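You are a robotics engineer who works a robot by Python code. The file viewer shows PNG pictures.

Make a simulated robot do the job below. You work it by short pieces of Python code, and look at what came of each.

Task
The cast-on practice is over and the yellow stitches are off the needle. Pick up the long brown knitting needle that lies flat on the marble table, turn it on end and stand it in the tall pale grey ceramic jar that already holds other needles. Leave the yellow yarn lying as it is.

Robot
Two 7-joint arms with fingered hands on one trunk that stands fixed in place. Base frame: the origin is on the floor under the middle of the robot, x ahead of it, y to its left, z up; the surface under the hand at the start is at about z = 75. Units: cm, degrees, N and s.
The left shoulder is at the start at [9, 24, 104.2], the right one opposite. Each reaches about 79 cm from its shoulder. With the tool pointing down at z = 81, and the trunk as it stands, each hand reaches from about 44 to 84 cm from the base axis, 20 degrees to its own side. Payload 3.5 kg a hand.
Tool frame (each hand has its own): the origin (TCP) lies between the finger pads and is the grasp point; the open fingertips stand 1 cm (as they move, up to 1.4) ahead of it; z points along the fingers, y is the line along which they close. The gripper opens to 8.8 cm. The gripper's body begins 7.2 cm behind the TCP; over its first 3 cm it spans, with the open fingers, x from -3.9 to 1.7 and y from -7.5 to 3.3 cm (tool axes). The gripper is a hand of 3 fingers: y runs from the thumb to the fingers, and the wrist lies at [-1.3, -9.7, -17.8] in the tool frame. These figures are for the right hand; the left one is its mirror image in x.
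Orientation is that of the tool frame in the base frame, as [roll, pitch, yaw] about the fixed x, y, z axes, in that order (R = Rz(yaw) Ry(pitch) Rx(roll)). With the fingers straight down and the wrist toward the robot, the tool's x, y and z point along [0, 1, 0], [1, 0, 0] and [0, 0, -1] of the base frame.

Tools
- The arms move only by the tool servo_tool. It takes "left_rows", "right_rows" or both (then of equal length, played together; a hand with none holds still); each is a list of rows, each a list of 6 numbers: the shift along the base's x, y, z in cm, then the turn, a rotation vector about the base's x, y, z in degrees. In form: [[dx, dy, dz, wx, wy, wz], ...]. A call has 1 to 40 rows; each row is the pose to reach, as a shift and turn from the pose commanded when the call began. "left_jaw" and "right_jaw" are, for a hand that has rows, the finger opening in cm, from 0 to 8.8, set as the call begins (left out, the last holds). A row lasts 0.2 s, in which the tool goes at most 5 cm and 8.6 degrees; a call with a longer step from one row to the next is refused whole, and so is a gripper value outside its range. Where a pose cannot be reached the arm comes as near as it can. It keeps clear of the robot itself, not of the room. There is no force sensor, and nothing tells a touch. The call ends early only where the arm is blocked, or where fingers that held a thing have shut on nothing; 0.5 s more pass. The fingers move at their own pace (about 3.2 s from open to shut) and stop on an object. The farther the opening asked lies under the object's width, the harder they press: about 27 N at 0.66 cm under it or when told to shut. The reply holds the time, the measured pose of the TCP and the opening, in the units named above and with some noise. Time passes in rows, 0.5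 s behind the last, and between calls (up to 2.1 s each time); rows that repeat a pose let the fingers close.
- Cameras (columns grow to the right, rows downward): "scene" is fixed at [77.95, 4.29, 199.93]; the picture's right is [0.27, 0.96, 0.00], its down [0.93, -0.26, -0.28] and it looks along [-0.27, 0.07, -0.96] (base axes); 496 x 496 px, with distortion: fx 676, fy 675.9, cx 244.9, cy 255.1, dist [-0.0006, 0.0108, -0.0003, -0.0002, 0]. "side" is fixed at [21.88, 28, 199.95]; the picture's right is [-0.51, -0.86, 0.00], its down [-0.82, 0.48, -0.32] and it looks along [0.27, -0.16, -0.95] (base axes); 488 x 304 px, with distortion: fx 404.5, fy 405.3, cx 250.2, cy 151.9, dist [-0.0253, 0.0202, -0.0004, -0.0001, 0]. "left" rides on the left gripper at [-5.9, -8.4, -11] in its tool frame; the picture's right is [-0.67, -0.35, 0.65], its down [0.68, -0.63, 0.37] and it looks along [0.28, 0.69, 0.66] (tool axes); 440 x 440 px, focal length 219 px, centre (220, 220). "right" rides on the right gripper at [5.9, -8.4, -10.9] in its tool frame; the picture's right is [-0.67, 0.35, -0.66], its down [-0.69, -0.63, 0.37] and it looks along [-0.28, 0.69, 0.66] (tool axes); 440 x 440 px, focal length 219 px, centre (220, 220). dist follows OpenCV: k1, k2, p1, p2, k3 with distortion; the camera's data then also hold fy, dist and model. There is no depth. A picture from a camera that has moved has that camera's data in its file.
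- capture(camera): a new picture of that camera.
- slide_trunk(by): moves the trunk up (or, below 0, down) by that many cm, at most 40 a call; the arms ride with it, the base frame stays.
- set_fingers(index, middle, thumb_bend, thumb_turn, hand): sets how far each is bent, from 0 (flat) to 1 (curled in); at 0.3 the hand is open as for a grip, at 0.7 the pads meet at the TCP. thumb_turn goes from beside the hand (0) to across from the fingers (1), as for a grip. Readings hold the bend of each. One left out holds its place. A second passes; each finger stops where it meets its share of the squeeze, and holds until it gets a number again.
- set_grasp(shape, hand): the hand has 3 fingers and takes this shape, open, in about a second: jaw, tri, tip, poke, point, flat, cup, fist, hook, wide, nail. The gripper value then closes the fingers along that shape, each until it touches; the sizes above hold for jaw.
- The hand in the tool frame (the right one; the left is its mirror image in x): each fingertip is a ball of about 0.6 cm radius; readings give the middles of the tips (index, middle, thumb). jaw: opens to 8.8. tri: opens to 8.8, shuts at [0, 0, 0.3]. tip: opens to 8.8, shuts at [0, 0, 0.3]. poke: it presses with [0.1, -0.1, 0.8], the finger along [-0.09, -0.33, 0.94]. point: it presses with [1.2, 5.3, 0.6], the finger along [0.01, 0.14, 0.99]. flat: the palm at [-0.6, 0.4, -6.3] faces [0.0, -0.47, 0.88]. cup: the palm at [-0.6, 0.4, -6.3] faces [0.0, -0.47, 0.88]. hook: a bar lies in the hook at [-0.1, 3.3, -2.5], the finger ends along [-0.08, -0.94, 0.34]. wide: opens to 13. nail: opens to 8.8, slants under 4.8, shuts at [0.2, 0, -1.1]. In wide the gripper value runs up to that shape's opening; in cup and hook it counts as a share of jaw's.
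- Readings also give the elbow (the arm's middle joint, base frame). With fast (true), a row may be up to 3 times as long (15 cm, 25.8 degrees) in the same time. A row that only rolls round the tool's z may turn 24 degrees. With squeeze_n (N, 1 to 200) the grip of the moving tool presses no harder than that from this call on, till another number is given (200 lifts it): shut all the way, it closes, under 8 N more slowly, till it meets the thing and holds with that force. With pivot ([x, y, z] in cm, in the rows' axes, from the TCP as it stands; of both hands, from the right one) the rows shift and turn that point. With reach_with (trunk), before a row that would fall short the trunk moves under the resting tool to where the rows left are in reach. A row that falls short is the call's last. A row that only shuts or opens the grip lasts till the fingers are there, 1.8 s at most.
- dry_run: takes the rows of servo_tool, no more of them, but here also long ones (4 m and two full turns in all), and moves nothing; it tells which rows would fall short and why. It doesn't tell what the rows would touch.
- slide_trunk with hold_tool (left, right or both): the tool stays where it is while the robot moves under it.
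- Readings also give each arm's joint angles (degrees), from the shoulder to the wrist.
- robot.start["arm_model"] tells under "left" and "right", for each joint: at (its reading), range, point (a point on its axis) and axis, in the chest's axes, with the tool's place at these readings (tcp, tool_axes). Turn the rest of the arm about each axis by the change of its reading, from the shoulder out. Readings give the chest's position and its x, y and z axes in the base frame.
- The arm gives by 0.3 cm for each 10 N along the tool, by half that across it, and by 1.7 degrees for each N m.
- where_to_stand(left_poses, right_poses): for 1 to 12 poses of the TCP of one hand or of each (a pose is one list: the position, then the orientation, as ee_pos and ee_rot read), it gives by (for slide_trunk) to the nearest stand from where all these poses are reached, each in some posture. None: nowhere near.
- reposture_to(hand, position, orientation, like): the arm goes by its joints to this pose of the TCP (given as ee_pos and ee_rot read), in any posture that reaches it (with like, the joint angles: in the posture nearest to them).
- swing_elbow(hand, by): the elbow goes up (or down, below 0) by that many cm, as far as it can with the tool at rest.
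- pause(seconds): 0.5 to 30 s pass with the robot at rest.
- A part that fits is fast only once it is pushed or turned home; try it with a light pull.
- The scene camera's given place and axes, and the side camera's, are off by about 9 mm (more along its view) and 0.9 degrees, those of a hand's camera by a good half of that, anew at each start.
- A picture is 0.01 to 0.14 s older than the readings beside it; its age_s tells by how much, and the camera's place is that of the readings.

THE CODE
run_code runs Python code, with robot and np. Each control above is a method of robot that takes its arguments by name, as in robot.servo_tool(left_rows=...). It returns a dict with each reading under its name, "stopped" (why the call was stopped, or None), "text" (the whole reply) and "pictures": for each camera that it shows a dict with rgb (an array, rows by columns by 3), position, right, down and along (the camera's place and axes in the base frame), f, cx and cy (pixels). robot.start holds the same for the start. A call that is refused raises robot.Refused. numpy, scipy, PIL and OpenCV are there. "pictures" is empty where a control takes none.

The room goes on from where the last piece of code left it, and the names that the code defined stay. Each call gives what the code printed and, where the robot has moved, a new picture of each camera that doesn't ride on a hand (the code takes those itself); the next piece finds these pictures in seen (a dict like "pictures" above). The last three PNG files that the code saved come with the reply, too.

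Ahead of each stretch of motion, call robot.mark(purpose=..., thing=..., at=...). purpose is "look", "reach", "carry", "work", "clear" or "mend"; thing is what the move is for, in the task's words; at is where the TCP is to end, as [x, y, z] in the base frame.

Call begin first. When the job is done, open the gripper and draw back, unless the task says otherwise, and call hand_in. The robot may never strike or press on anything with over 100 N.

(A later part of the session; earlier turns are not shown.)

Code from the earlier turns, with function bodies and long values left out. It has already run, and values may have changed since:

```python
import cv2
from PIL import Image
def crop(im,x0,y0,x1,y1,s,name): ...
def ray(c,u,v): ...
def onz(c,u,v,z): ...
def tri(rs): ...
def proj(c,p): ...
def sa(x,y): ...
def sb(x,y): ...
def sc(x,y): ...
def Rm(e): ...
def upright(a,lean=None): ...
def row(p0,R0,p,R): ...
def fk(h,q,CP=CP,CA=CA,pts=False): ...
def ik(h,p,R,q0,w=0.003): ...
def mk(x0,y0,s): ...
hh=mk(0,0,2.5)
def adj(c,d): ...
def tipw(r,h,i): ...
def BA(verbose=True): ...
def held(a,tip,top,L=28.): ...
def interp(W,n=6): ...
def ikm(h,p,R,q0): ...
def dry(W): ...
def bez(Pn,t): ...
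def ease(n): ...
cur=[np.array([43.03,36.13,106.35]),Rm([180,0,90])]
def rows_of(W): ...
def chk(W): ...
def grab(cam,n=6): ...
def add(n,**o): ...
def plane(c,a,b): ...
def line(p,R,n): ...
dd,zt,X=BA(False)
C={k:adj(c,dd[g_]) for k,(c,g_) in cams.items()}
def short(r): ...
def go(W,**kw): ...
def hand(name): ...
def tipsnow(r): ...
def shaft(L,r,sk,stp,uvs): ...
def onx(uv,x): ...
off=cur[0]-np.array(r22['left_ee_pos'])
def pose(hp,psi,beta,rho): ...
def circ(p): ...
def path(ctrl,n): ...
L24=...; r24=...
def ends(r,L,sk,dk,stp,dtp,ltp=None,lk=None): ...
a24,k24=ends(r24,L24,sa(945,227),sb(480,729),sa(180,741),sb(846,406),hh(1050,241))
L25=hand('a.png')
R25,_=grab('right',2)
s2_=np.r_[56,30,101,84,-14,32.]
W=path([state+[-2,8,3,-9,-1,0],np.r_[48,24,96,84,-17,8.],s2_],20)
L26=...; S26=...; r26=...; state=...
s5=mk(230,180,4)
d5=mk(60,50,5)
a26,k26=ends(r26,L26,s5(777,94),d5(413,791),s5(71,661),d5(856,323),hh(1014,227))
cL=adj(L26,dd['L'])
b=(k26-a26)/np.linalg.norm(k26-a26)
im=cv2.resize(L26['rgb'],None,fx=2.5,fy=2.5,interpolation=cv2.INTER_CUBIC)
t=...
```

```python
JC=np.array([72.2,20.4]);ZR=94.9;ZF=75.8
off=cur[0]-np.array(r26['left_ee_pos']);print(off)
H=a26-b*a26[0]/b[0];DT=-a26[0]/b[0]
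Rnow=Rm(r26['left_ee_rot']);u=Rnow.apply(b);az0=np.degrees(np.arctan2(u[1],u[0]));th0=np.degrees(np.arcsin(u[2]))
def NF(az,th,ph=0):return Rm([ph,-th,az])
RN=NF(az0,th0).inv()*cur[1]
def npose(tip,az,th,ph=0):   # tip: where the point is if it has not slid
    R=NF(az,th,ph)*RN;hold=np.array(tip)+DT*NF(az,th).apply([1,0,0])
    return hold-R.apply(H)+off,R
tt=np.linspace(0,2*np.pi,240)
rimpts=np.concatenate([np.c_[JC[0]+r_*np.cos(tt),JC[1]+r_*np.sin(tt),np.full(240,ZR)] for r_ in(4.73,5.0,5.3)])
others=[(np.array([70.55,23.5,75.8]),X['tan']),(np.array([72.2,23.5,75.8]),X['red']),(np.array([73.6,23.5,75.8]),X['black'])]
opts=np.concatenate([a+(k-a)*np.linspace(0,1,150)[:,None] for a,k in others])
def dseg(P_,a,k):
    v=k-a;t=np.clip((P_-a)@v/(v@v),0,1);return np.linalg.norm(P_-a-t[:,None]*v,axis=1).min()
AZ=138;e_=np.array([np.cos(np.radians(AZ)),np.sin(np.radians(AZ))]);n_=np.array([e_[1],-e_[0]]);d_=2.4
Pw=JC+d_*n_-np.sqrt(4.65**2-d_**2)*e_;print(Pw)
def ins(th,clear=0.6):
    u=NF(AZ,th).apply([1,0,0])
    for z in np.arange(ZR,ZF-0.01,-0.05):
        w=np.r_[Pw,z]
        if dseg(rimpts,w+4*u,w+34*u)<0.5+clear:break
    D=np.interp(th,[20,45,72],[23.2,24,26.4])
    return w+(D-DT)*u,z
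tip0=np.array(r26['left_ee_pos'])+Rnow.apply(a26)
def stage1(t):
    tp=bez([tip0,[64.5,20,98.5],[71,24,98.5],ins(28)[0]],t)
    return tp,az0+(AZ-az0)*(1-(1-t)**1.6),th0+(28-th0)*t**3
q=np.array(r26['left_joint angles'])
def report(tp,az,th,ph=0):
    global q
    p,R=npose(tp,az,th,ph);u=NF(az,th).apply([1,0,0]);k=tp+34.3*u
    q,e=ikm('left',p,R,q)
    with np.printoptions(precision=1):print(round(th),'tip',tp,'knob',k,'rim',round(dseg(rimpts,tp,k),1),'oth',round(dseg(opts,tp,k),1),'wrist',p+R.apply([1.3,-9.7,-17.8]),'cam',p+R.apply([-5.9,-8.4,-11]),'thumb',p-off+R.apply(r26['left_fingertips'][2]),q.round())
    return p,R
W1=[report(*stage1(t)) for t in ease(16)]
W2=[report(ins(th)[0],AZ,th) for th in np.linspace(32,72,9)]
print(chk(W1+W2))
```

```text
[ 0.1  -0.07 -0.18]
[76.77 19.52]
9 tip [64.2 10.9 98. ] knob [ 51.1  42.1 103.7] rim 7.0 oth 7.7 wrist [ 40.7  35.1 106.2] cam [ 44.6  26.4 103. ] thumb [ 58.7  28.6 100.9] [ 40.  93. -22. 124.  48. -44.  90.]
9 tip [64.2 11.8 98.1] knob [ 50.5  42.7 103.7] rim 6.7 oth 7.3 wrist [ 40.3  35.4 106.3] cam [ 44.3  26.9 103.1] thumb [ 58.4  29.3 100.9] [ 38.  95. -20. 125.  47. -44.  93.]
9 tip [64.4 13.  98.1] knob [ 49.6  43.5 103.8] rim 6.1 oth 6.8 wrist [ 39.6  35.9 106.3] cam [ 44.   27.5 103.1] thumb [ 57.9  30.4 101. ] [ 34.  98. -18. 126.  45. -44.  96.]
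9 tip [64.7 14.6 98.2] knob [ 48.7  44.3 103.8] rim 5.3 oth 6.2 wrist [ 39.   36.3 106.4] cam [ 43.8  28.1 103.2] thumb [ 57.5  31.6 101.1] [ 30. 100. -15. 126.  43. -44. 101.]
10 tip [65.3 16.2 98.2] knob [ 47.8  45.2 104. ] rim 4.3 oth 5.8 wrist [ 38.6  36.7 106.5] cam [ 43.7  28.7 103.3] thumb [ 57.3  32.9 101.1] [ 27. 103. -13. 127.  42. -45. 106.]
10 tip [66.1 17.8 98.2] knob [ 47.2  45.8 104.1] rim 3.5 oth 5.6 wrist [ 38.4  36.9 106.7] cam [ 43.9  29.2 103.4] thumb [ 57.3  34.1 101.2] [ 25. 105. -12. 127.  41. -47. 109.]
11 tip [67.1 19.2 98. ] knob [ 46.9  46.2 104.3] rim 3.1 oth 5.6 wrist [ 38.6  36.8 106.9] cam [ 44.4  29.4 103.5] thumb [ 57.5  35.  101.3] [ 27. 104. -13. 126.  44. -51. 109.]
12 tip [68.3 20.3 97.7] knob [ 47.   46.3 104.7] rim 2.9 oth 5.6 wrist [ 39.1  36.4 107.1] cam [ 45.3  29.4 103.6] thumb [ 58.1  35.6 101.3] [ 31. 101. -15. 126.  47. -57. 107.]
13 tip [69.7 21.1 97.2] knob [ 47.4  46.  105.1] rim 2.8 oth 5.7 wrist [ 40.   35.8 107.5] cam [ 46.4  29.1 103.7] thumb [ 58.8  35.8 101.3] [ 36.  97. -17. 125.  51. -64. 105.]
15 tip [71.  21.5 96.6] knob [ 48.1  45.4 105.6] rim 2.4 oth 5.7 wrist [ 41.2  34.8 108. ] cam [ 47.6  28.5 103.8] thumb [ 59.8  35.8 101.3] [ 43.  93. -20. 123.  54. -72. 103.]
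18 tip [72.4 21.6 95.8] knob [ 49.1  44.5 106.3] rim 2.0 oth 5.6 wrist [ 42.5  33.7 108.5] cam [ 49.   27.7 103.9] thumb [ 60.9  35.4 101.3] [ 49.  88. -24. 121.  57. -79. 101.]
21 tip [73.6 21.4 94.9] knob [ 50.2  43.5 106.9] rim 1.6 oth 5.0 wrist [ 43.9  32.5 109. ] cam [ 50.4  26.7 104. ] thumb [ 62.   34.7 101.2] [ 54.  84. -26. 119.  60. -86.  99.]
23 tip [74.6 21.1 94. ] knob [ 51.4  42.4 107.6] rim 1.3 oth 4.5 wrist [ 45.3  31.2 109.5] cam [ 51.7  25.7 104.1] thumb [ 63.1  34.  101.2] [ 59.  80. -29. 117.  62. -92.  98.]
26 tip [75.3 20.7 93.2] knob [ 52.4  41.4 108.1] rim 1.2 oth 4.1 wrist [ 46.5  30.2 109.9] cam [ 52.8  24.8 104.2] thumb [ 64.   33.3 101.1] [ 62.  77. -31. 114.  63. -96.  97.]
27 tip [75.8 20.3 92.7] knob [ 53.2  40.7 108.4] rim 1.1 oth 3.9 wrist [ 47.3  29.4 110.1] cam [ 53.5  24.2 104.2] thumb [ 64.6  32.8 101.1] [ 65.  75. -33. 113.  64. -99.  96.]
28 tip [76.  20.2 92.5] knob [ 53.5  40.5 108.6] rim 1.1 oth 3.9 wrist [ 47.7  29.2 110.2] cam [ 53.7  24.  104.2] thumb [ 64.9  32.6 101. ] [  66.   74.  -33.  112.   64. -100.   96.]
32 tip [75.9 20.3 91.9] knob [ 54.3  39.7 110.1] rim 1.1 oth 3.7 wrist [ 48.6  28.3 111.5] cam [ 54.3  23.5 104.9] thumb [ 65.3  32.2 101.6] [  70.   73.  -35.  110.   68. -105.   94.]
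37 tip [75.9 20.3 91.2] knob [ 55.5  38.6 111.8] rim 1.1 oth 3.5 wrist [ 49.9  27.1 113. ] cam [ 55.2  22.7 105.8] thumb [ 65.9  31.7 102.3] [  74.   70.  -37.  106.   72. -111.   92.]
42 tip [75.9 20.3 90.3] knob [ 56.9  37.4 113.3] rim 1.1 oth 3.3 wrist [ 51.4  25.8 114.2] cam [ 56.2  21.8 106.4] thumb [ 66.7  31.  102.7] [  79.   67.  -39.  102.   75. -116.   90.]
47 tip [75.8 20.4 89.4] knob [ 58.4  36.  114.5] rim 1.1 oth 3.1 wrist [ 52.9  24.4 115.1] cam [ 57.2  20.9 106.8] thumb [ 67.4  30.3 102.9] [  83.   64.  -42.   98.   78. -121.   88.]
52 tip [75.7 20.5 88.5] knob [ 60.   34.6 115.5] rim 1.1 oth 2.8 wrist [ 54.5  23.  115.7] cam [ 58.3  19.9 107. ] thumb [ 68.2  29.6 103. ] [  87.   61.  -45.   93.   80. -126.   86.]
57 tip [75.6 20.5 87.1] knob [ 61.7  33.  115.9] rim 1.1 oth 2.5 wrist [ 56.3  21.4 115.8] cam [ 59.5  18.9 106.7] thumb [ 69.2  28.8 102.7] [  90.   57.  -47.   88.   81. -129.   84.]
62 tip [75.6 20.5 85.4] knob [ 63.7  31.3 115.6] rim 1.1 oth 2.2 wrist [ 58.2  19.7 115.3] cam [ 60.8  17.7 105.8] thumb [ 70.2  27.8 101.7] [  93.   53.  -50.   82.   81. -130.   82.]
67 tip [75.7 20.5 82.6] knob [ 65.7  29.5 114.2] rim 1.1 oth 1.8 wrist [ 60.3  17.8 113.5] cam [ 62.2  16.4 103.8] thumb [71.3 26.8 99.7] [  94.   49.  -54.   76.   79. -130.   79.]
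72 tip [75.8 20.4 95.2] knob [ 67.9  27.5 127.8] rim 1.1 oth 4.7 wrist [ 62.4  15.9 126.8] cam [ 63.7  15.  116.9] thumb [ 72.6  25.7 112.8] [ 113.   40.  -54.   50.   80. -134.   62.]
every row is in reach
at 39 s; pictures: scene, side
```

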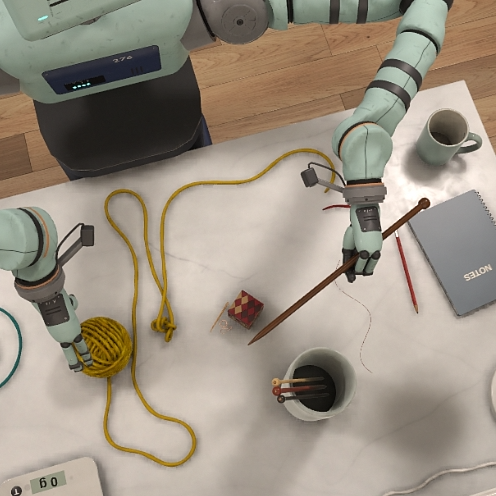

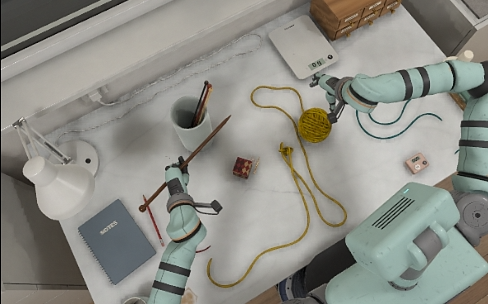

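```python
near=rimpts[(rimpts[:,:2]-JC)@e_>0]
def ins(th,clear=0.6):
    u=NF(AZ,th).apply([1,0,0])
    for z in np.arange(ZR,ZF-0.01,-0.02):
        w=np.r_[Pw,z]
        if z<ZR-0.5 and dseg(near,w,w+34*u)<0.5+clear:break
    D=np.interp(th,[20,45,72],[23.3,24,26.4])
    return w+(D-DT)*u,z
e28=ins(28)[0]
def stage1(t):
    tp=bez([tip0,[65,17,98.4],[71,22,98.2],e28],t)
    return tp,az0+(AZ-az0)*(1-(1-t)**1.2),th0+(28-th0)*t**3
q=np.array(r26['left_joint angles'])
W1=[report(*stage1(t)) for t in ease(15)]
W2=[report(ins(th)[0],AZ,th) for th in (45,60,68,70,71,72)]
t=chk(W1+W2);print(t)
ok=min(dseg(rimpts,s[0],s[0]+34.3*NF(*s[1:]).apply([1,0,0])) for s in map(stage1,np.linspace(0,1,60)));print(ok)
def looks():
    L,_=grab('left',2);crop(L['rgb'],0,0,440,440,2.5,'a.png')
    S_,_=grab('scene',2);crop(S_['rgb'],230,180,480,430,4,'b.png')
    D_,_=grab('side',2);crop(D_['rgb'],60,50,280,250,5,'c.png')
    return L,S_,D_
if t.startswith('every') and ok>0.95:
    r27=go(W1)
    L27,S27,D27=looks()
```

```text
9 tip [64.2 10.8 98. ] knob [ 51.2  42.  103.7] rim 7.0 oth 7.7 wrist [ 40.8  35.  106.2] cam [ 44.7  26.4 103. ] thumb [ 58.7  28.5 100.9] [ 40.  93. -22. 124.  48. -44.  90.]
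9 tip [64.3 11.5 98.1] knob [ 50.7  42.5 103.7] rim 6.7 oth 7.3 wrist [ 40.5  35.3 106.3] cam [ 44.5  26.7 103.1] thumb [ 58.5  29.1 100.9] [ 39.  94. -21. 125.  48. -45.  92.]
9 tip [64.6 12.5 98.1] knob [ 50.   43.1 103.7] rim 6.2 oth 6.7 wrist [ 40.   35.6 106.3] cam [ 44.3  27.1 103.1] thumb [ 58.3  29.9 101. ] [ 36.  96. -19. 125.  46. -45.  95.]
10 tip [65.  13.8 98.1] knob [ 49.4  43.8 103.8] rim 5.4 oth 6.0 wrist [ 39.7  35.9 106.4] cam [ 44.3  27.6 103.2] thumb [ 58.1  30.9 101. ] [ 34.  97. -18. 125.  45. -46.  98.]
10 tip [65.7 15.2 98.1] knob [ 48.8  44.5 103.9] rim 4.4 oth 5.2 wrist [ 39.4  36.1 106.5] cam [ 44.4  28.1 103.2] thumb [ 58.1  32.  101.1] [ 33.  99. -17. 126.  45. -47. 100.]
10 tip [66.7 16.6 98. ] knob [ 48.4  45.  104.1] rim 3.4 oth 4.6 wrist [ 39.5  36.2 106.6] cam [ 44.8  28.4 103.3] thumb [ 58.3  33.  101.1] [ 33.  99. -16. 125.  45. -50. 102.]
11 tip [67.9 17.9 97.7] knob [ 48.3  45.3 104.3] rim 2.8 oth 4.1 wrist [ 39.8  36.1 106.8] cam [ 45.5  28.6 103.4] thumb [ 58.7  33.9 101.1] [ 34.  98. -17. 125.  47. -55. 102.]
13 tip [69.2 19.  97.3] knob [ 48.5  45.3 104.7] rim 2.8 oth 4.0 wrist [ 40.5  35.7 107.2] cam [ 46.4  28.5 103.5] thumb [ 59.3  34.4 101.2] [ 38.  96. -19. 124.  50. -60. 102.]
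14 tip [70.6 19.8 96.7] knob [ 49.   45.  105.3] rim 2.7 oth 4.2 wrist [ 41.4  34.9 107.6] cam [ 47.6  28.2 103.6] thumb [ 60.2  34.7 101.2] [ 43.  92. -21. 123.  53. -67. 100.]
17 tip [72.  20.3 95.9] knob [ 49.7  44.4 105.9] rim 2.3 oth 4.5 wrist [ 42.6  33.9 108.2] cam [ 48.9  27.5 103.8] thumb [ 61.1  34.7 101.2] [ 48.  89. -24. 121.  56. -75.  99.]
20 tip [73.3 20.6 95. ] knob [ 50.5  43.5 106.7] rim 1.9 oth 4.3 wrist [ 43.9  32.7 108.8] cam [ 50.2  26.7 103.9] thumb [ 62.1  34.3 101.2] [ 54.  85. -27. 119.  59. -83.  98.]
23 tip [74.4 20.6 94.1] knob [ 51.5  42.4 107.4] rim 1.5 oth 4.0 wrist [ 45.2  31.4 109.3] cam [ 51.5  25.7 104. ] thumb [ 63.1  33.8 101.1] [ 59.  81. -30. 117.  61. -90.  98.]
25 tip [75.2 20.5 93.3] knob [ 52.4  41.5 108. ] rim 1.3 oth 3.9 wrist [ 46.4  30.3 109.8] cam [ 52.6  24.9 104.1] thumb [ 64.   33.2 101.1] [ 63.  78. -32. 115.  63. -95.  97.]
27 tip [75.8 20.3 92.7] knob [ 53.1  40.8 108.4] rim 1.1 oth 3.9 wrist [ 47.3  29.5 110.1] cam [ 53.4  24.3 104.2] thumb [ 64.6  32.8 101.1] [ 65.  76. -33. 113.  64. -98.  96.]
28 tip [75.9 20.3 92.5] knob [ 53.4  40.5 108.6] rim 1.1 oth 3.9 wrist [ 47.6  29.2 110.3] cam [ 53.7  24.1 104.2] thumb [ 64.8  32.6 101.1] [ 66.  75. -34. 112.  64. -99.  96.]
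45 tip [75.9 20.3 89.8] knob [ 57.8  36.6 114. ] rim 1.1 oth 3.2 wrist [ 52.3  25.  114.7] cam [ 56.8  21.2 106.6] thumb [ 67.1  30.6 102.8] [  82.   65.  -41.  100.   77. -119.   89.]
60 tip [75.6 20.5 86.2] knob [ 62.9  32.  115.9] rim 1.1 oth 2.3 wrist [ 57.4  20.4 115.6] cam [ 60.2  18.2 106.3] thumb [ 69.8  28.2 102.2] [  91.   55.  -48.   84.   80. -130.   82.]
68 tip [75.7 20.5 82. ] knob [ 66.2  29.1 113.8] rim 1.1 oth 1.7 wrist [ 60.7  17.4 113. ] cam [ 62.5  16.1 103.3] thumb [71.6 26.6 99.2] [  94.   48.  -53.   74.   78. -130.   78.]
70 tip [75.8 20.4 80.3] knob [ 67.   28.3 112.5] rim 1.1 oth 1.5 wrist [ 61.5  16.7 111.7] cam [ 63.1  15.6 101.8] thumb [72.1 26.1 97.8] [  94.   46.  -55.   71.   76. -129.   76.]
71 tip [75.8 20.4 79.6] knob [ 67.5  27.9 112.1] rim 1.2 oth 1.4 wrist [ 62.   16.3 111.1] cam [ 63.4  15.3 101.3] thumb [72.3 25.9 97.2] [  94.   45.  -56.   70.   76. -128.   75.]
72 tip [75.8 20.4 79.7] knob [ 67.9  27.5 112.4] rim 1.4 oth 1.5 wrist [ 62.4  15.9 111.3] cam [ 63.7  15.  101.5] thumb [72.6 25.7 97.4] [  96.   44.  -57.   68.   76. -128.   74.]
every row is in reach
1.0856589919165558
{'stopped': None, 'clock': 42.0, 'left_ee_pos': [62.67, 33.99, 97.72], 'left_ee_rot': [156.8, -2.4, 110.8], 'left_finger_gap': 2.71, 'left_shape': 'fingers', 'left_bend': [1.0, 1.0, 1.0, 0.79], 'left_fingertips': [[-0.41, -0.37, -4.78], [0.78, -0.6, -4.71], [-2.03, 2.63, -2.43]], 'left_joint angles': [66.1, 75.7, -33.2, 113.5, 65.6, -100.8, 97.4]}
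at 42 s; pictures: scene, side, a.png, b.png, c.png
```

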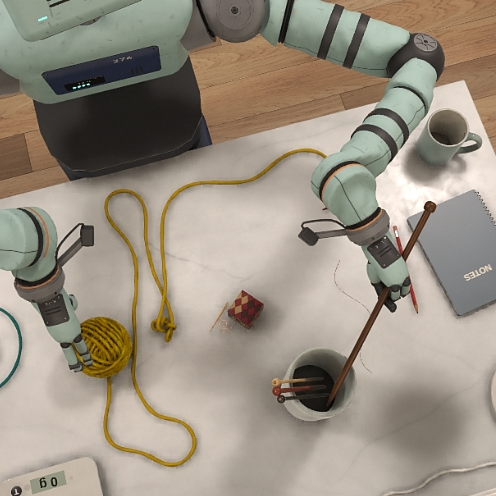

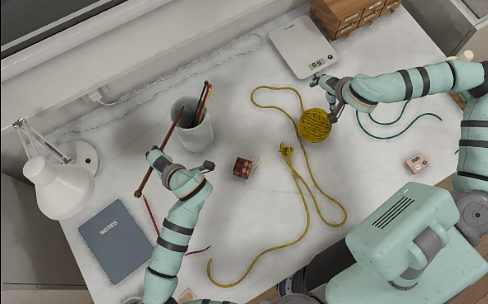

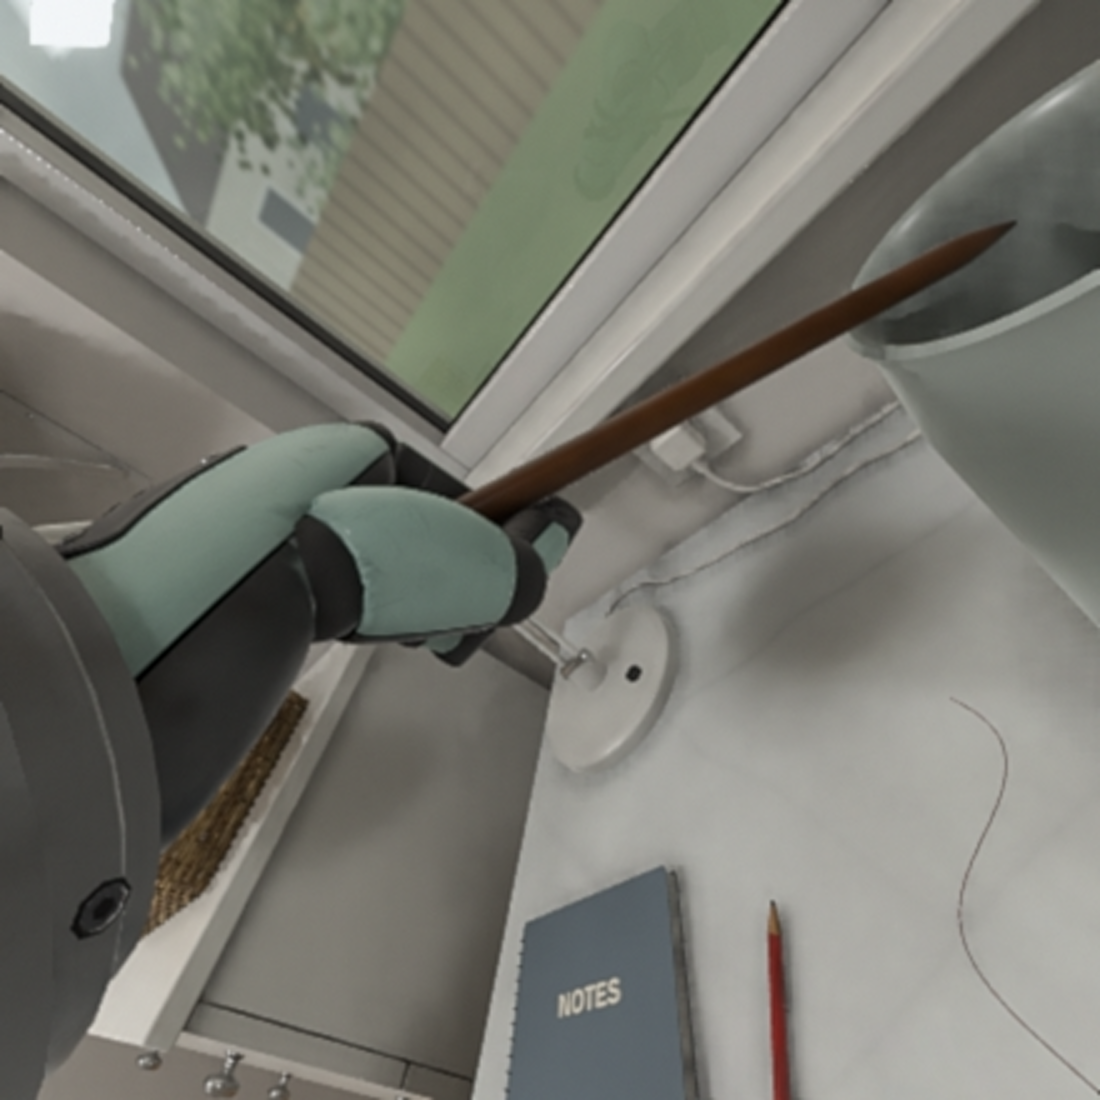

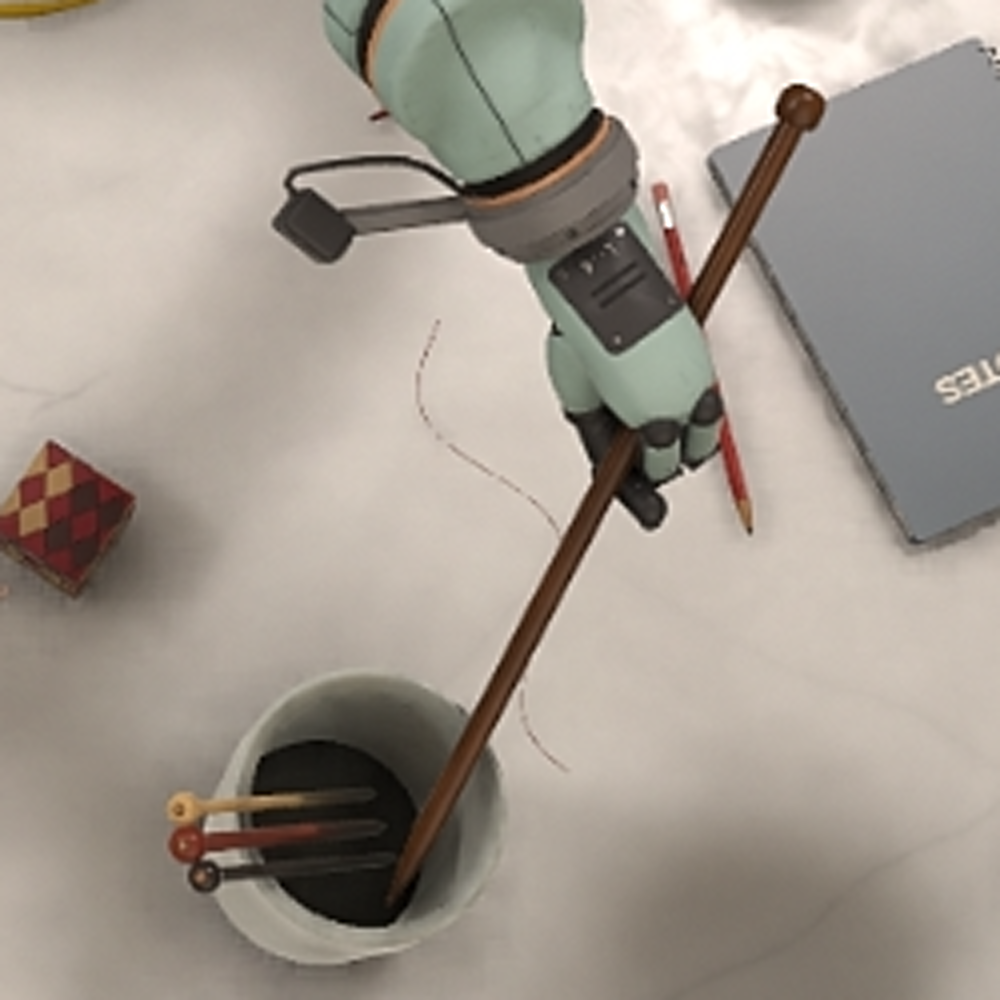

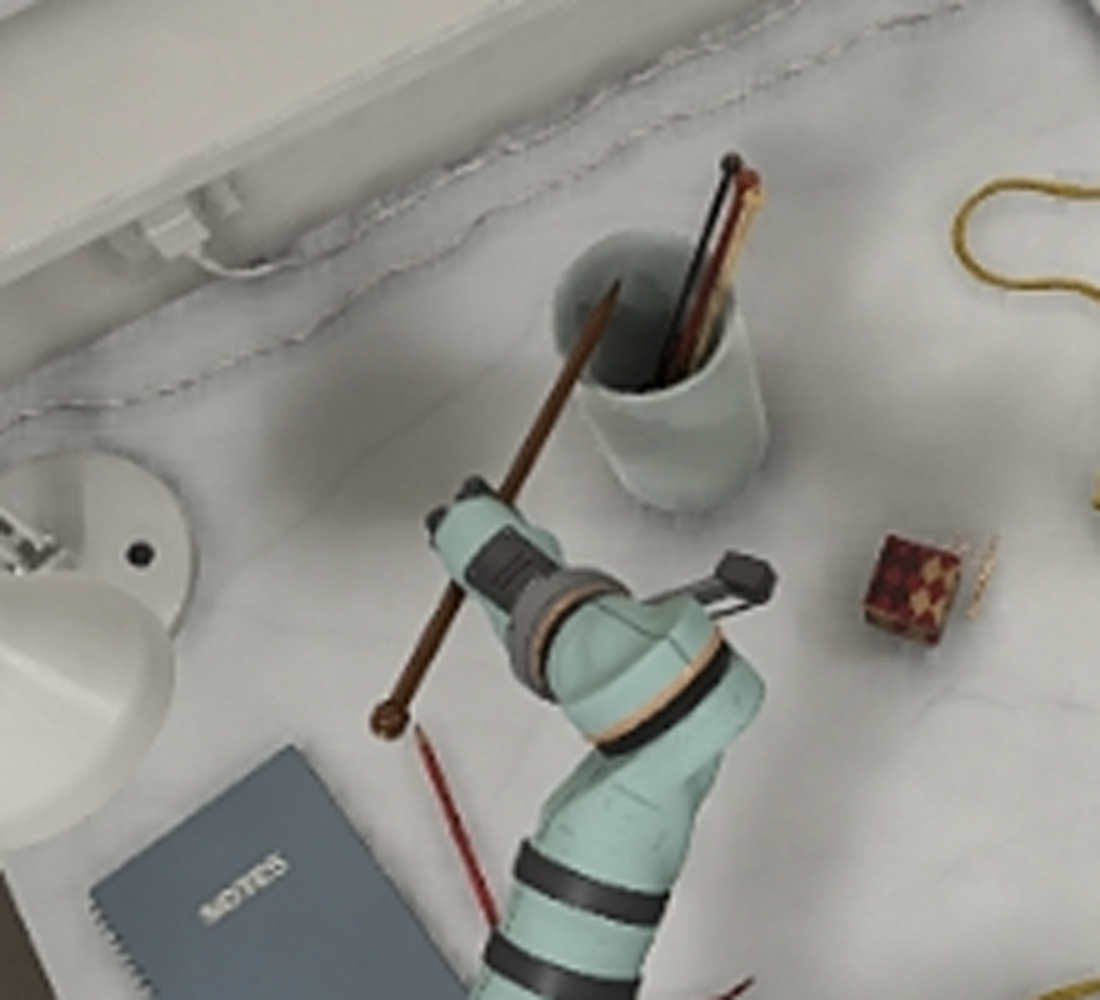

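```python
a27,k27=ends(r27,L27,s5(801,107),d5(389,719),s5(387,909),d5(620,277),hh(1019,221))
print('slide',(k26-k27)@b)
W=[npose(ins(th)[0],AZ,th) for th in 28+(58-28)*ease(12)]
t=chk(W);print(t,rows_of(W)[0])
if t.startswith('every') and abs((k26-k27)@b)<0.7:
    r28=go(W)
    L28,S28,D28=looks()
```

```text
knob [ 53.41  40.7  108.56] [0.01, 0.01] tip [75.96 20.03 92.61] [0.1, 0.15, 0.23] len 34.50274855565552
tool: tip [-17.97   5.15   6.95] knob [ 10.01  -1.66 -12.06] at x=0 [ 0.    0.78 -5.26] dist 22.161716446260147 dir [ 0.81 -0.2  -0.55] theta 27.538393455093022 az 137.49893947640663
slide -0.2622382944184697
every row is in reach [0.03588169788825013, -0.03230802589486359, 0.11618874104334509, 0.3949729273646056, 0.4386618761498479, -6.758708587668886e-15]
{'stopped': None, 'clock': 44.9, 'left_ee_pos': [66.42, 30.7, 100.98], 'left_ee_rot': [171.8, -28.8, 106.4], 'left_finger_gap': 2.71, 'left_shape': 'fingers', 'left_bend': [1.0, 1.0, 1.0, 0.79], 'left_fingertips': [[-0.41, -0.37, -4.78], [0.78, -0.6, -4.71], [-2.03, 2.63, -2.43]], 'left_joint angles': [90.4, 56.7, -46.6, 88.2, 82.0, -131.6, 85.1]}
at 45 s; pictures: scene, side, a.png, b.png, c.png
```

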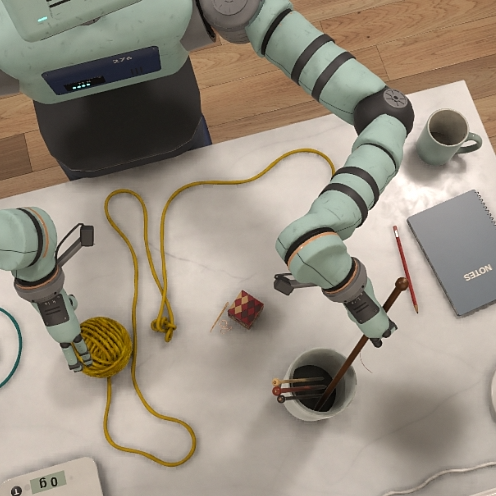

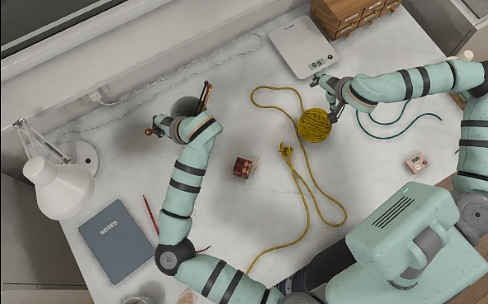

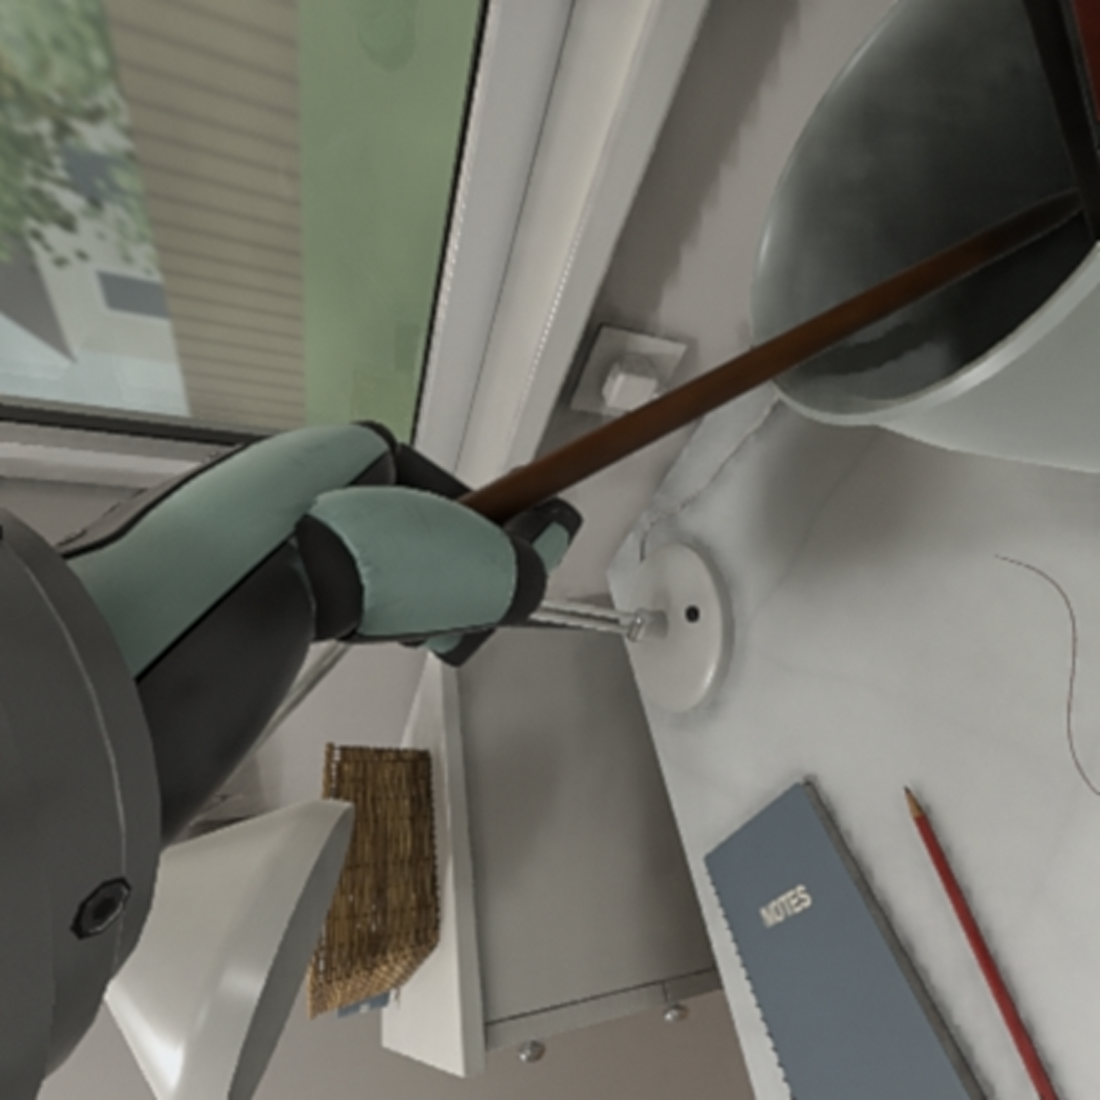

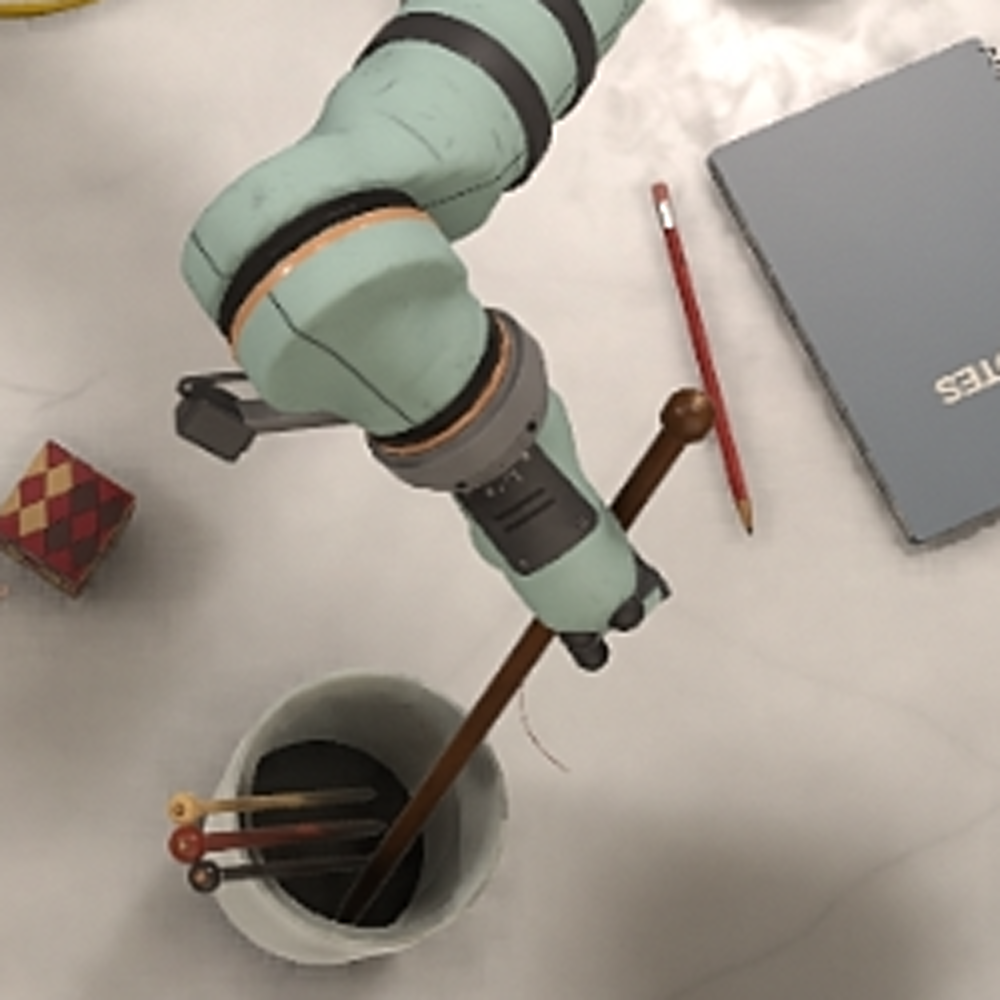

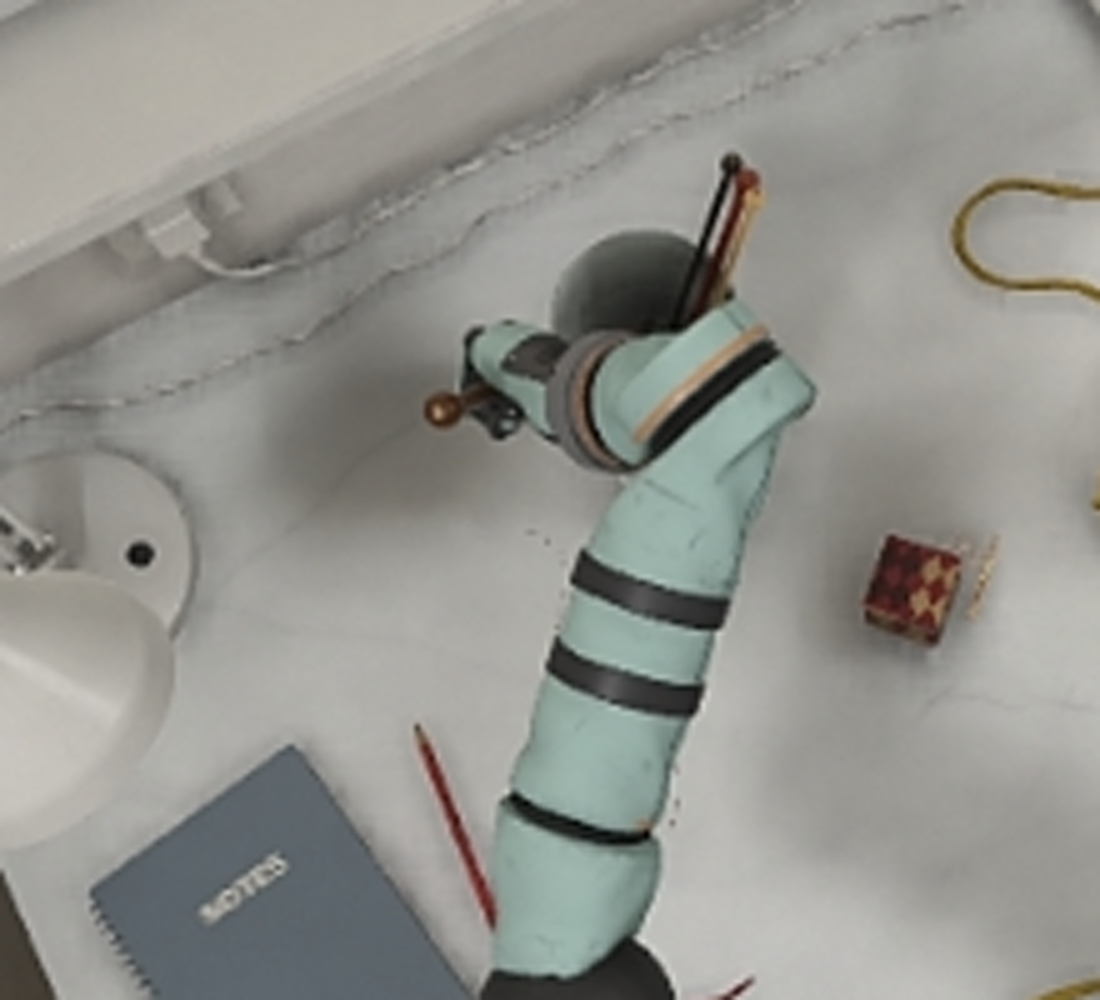

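```python
def axis_from(r,L,sk,dk,stp,luv):
    kn,e=tri([ray(C['S'],*sk),ray(C['D'],*dk)])
    o1,n1=plane(C['S'],sk,stp);o2,n2=plane(adj(L,dd['L']),*luv)
    u=np.cross(n1,n2);u/=np.linalg.norm(u);u*=np.sign(u[2]);tp=kn-34.35*u
    print('knob',kn,e,'tip',tp,'r',np.linalg.norm(tp[:2]-JC),'theta',np.degrees(np.arcsin(u[2])),'az',np.degrees(np.arctan2(u[1],u[0])),'rim',dseg(rimpts,tp,kn),'oth',dseg(opts,tp,kn))
    return tp,kn
tp,kn=axis_from(r28,L28,s5(687,415),d5(441,410),s5(338,922),(hh(520,484),hh(950,262)))
W=[npose(ins(th)[0],AZ,th) for th in 58+(71.5-58)*ease(10)]
t=chk(W);print(t,rows_of(W)[0],rows_of(W)[-1])
if t.startswith('every') and tp[2]<87:
    r29=go(W)
    L29,S29,D29=looks()
```

```text
knob [ 63.85  31.78 112.91] [0.08, 0.08] tip [76.37 18.58 83.78] r 4.5473442703727125 theta 58.01029984676382 az 133.461798512503 rim 1.2812616272626203 oth 1.6627303876031942
every row is in reach [0.06901418319725394, -0.06214064966472321, -0.030125170888467778, 0.25293136920363907, 0.28090874403045046, -7.951401123833419e-16] [2.9298446273701586, -2.638043951648381, -4.32725875317395, 9.033263185844577, 10.0324551439448, 2.3909428759391283e-15]
{'stopped': None, 'clock': 47.1, 'left_ee_pos': [69.06, 27.96, 96.76], 'left_ee_rot': [-178.8, -39.9, 101.1], 'left_finger_gap': 2.71, 'left_shape': 'fingers', 'left_bend': [1.0, 1.0, 1.0, 0.79], 'left_fingertips': [[-0.41, -0.37, -4.78], [0.78, -0.6, -4.71], [-2.03, 2.63, -2.43]], 'left_joint angles': [93.8, 44.2, -53.5, 70.8, 76.5, -131.8, 76.5]}
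at 47 s; pictures: scene, side, a.png, b.png, c.png
```

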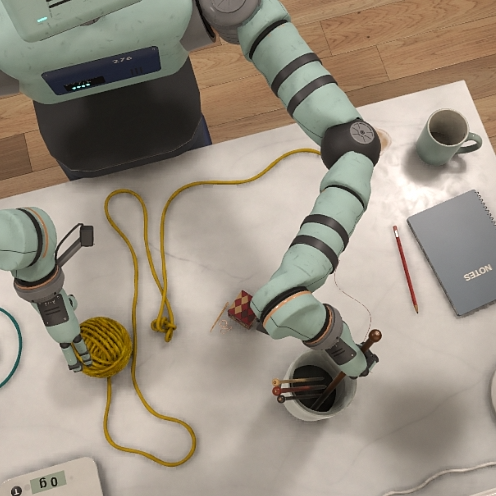

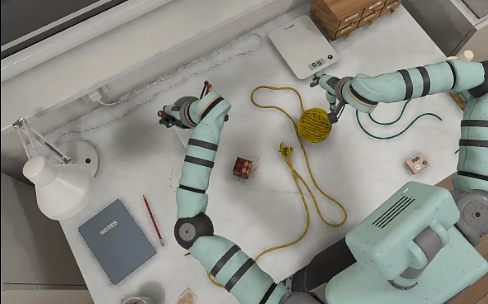

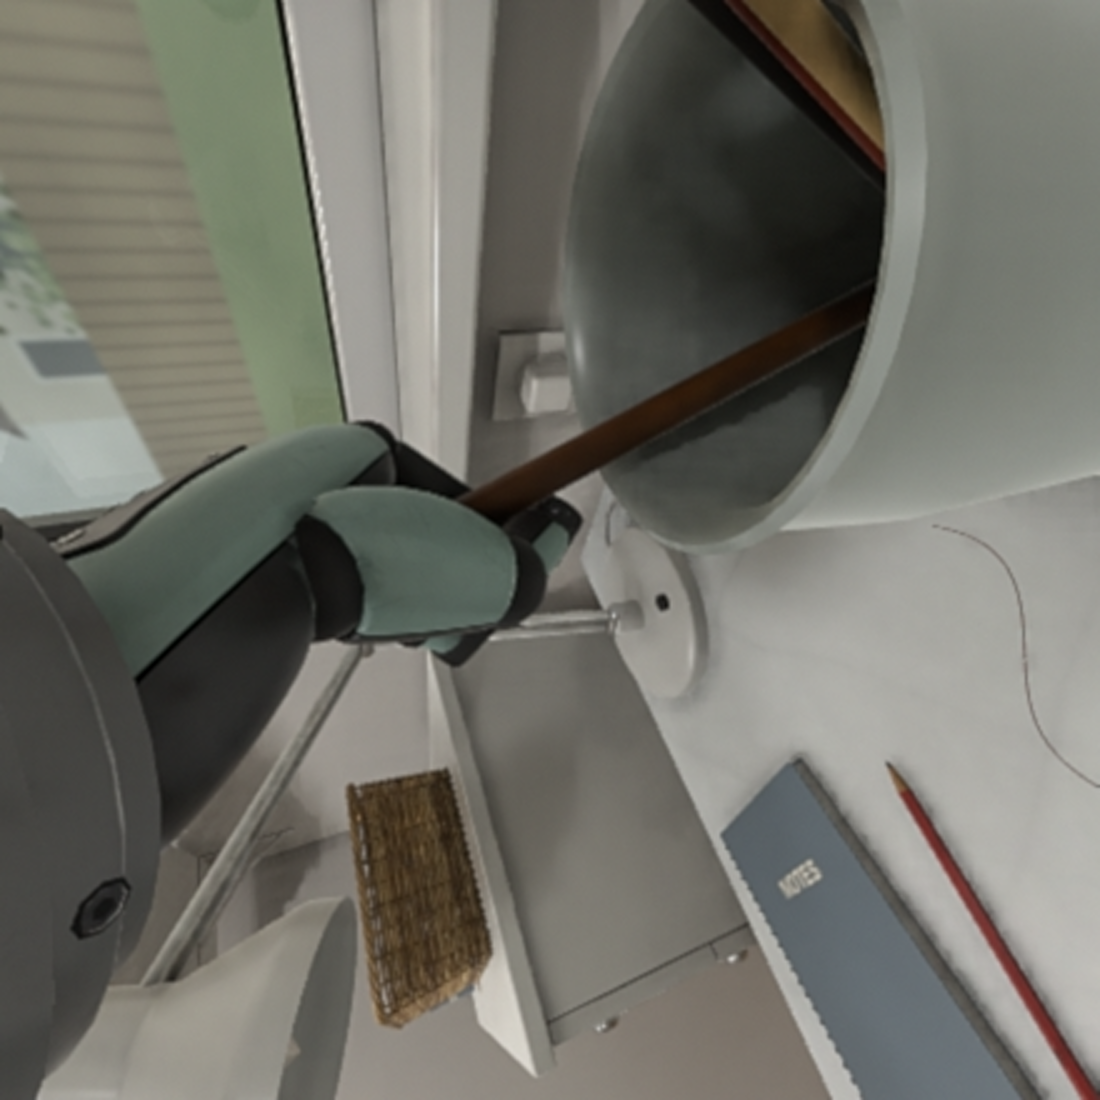

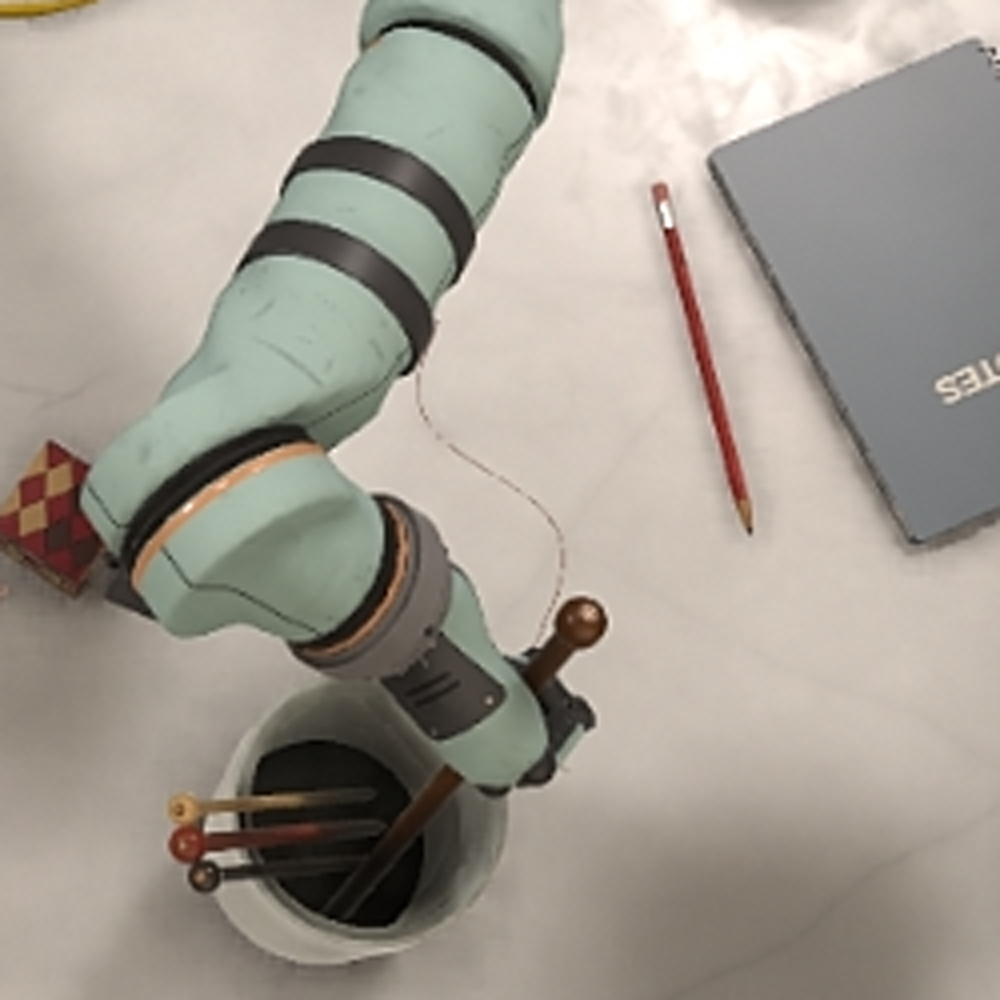

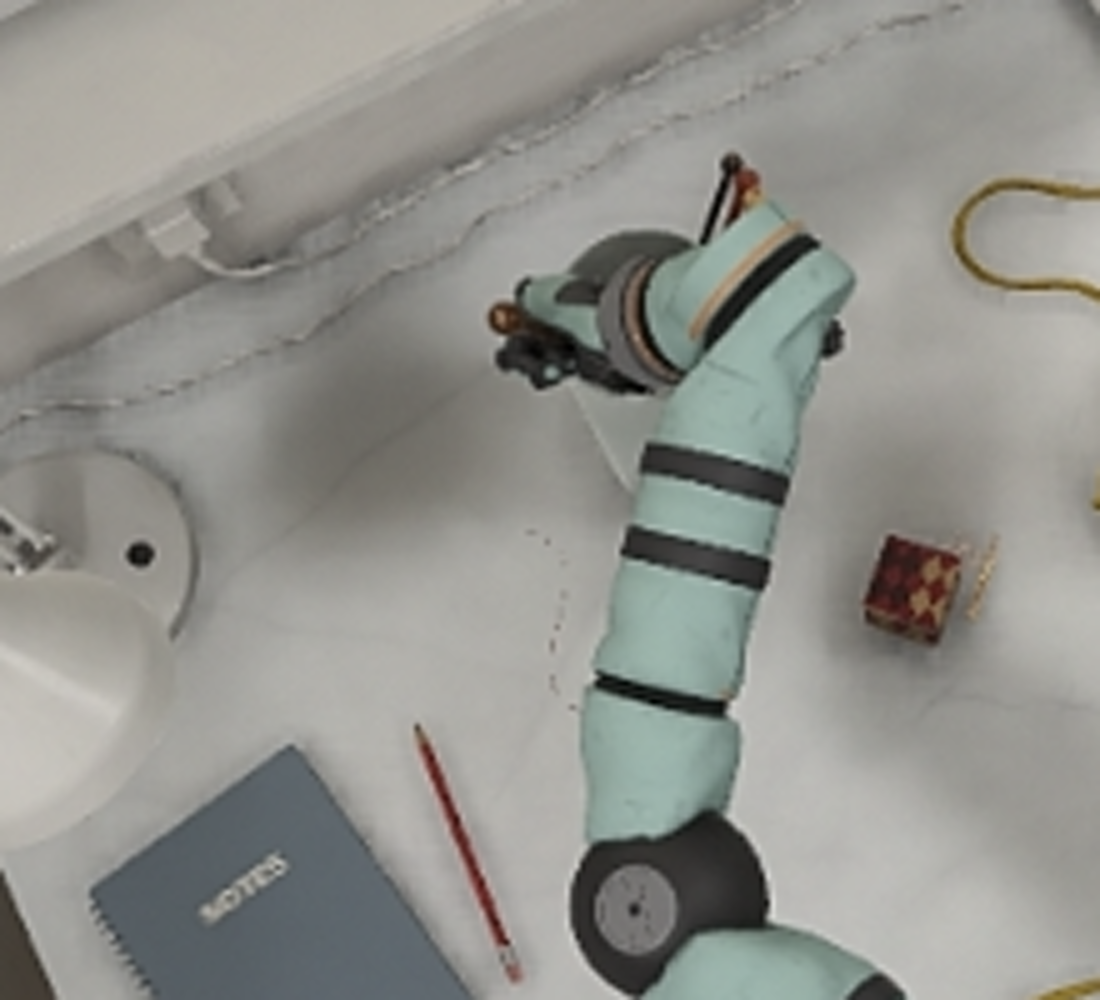

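```python
tp,kn=axis_from(r29,L29,s5(581,622),d5(505,318),s5(335,918),(hh(520,487),hh(850,314)))
Rt=Rm(r29['left_ee_rot']);pt=np.array(r29['left_ee_pos'])
print('axes',Rt.as_matrix().T)
for n,p in dict(H=H,tipA=[-0.4,-1.5,-2.1],tipB=[-0.5,0.3,0.3],tipC=[-0.5,2.2,0.3],tipD=[-0.5,4.9,0.2],thA=[-3,1.1,-0.9],thB=[-2.6,-2,0.3],thC=[0,-5,0.1],thMCP=[-1.6,-2.6,-4.1],palm=[0.6,0.4,-6.3],pip=[-0.6,1.6,-2.9],cam=[-5.9,-8.4,-11]).items():
    w=pt+Rt.apply(p);print(n,w,'rim',np.linalg.norm(rimpts-w,axis=1).min().round(1))
```

```text
knob [ 68.96  27.24 108.21] [0.0, 0.0] tip [76.17 18.9  75.67] r 4.2481164430432 theta 71.27636045891647 az 130.84327389227263 rim 1.2436868381639987 oth 0.9556294450194578
axes [[-0.15  0.75  0.64]
 [ 0.98  0.21 -0.02]
 [-0.14  0.63 -0.77]]
H [ 70.38  24.79 100.79] rim 5.9
tipA [67.95 26.04 98.14] rim 3.7
tipB [69.38 27.83 96.2 ] rim 3.0
tipC [71.24 28.22 96.17] rim 2.9
tipD [73.9  28.72 96.21] rim 3.4
thA [70.71 25.37 95.51] rim 0.6
thB [67.44 25.78 94.89] rim 1.9
thC [64.15 26.99 96.76] rim 5.4
thMCP [67.34 23.66 98.92] rim 4.1
palm [ 70.27  24.55 101.97] rim 7.1
pip [71.13 26.02 98.57] rim 3.7
cam [ 63.3   14.91 101.55] rim 8.4
at 47 s; pictures: none, as the robot has not moved
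```

```python
u=(kn-tp)/34.35;eh=np.r_[u[:2]/np.linalg.norm(u[:2]),0]
W=line(cur[0]+2.5*u+1.0*eh,cur[1],6)
t=chk(W);print(t)
if t.startswith('every'):
    r30=go(W)
    robot.mark(purpose='clear',thing='long brown knitting needle in the jar',at=[55.0,22.0,111.0])
    r31=robot.set_grasp(shape='jaw',hand='left');short(r31)
    L31,S31,D31=looks()
```

```text
every row is in reach
{'stopped': None, 'clock': 48.7, 'left_ee_pos': [68.12, 29.51, 99.07], 'left_ee_rot': [-178.8, -39.8, 101.1], 'left_finger_gap': 2.7, 'left_shape': 'fingers', 'left_bend': [1.0, 1.0, 1.0, 0.79], 'left_fingertips': [[-0.41, -0.37, -4.78], [0.78, -0.6, -4.71], [-2.04, 2.68, -2.53]], 'left_joint angles': [94.2, 47.4, -51.6, 74.5, 80.5, -136.2, 77.7]}
{'stopped': None, 'clock': 49.6, 'left_ee_pos': [68.13, 29.5, 99.07], 'left_ee_rot': [-178.9, -39.9, 101.1], 'left_finger_gap': 6.68, 'left_shape': 'jaw', 'left_bend': [0.4, 0.46, 0.39, 0.97], 'left_fingertips': [[-0.52, 3.87, 0.46], [0.93, 3.17, 0.37], [-0.3, -3.52, 0.35]], 'left_joint angles': [94.2, 47.4, -51.6, 74.4, 80.5, -136.2, 77.7]}
at 51 s; pictures: scene, side, a.png, b.png, c.png
```

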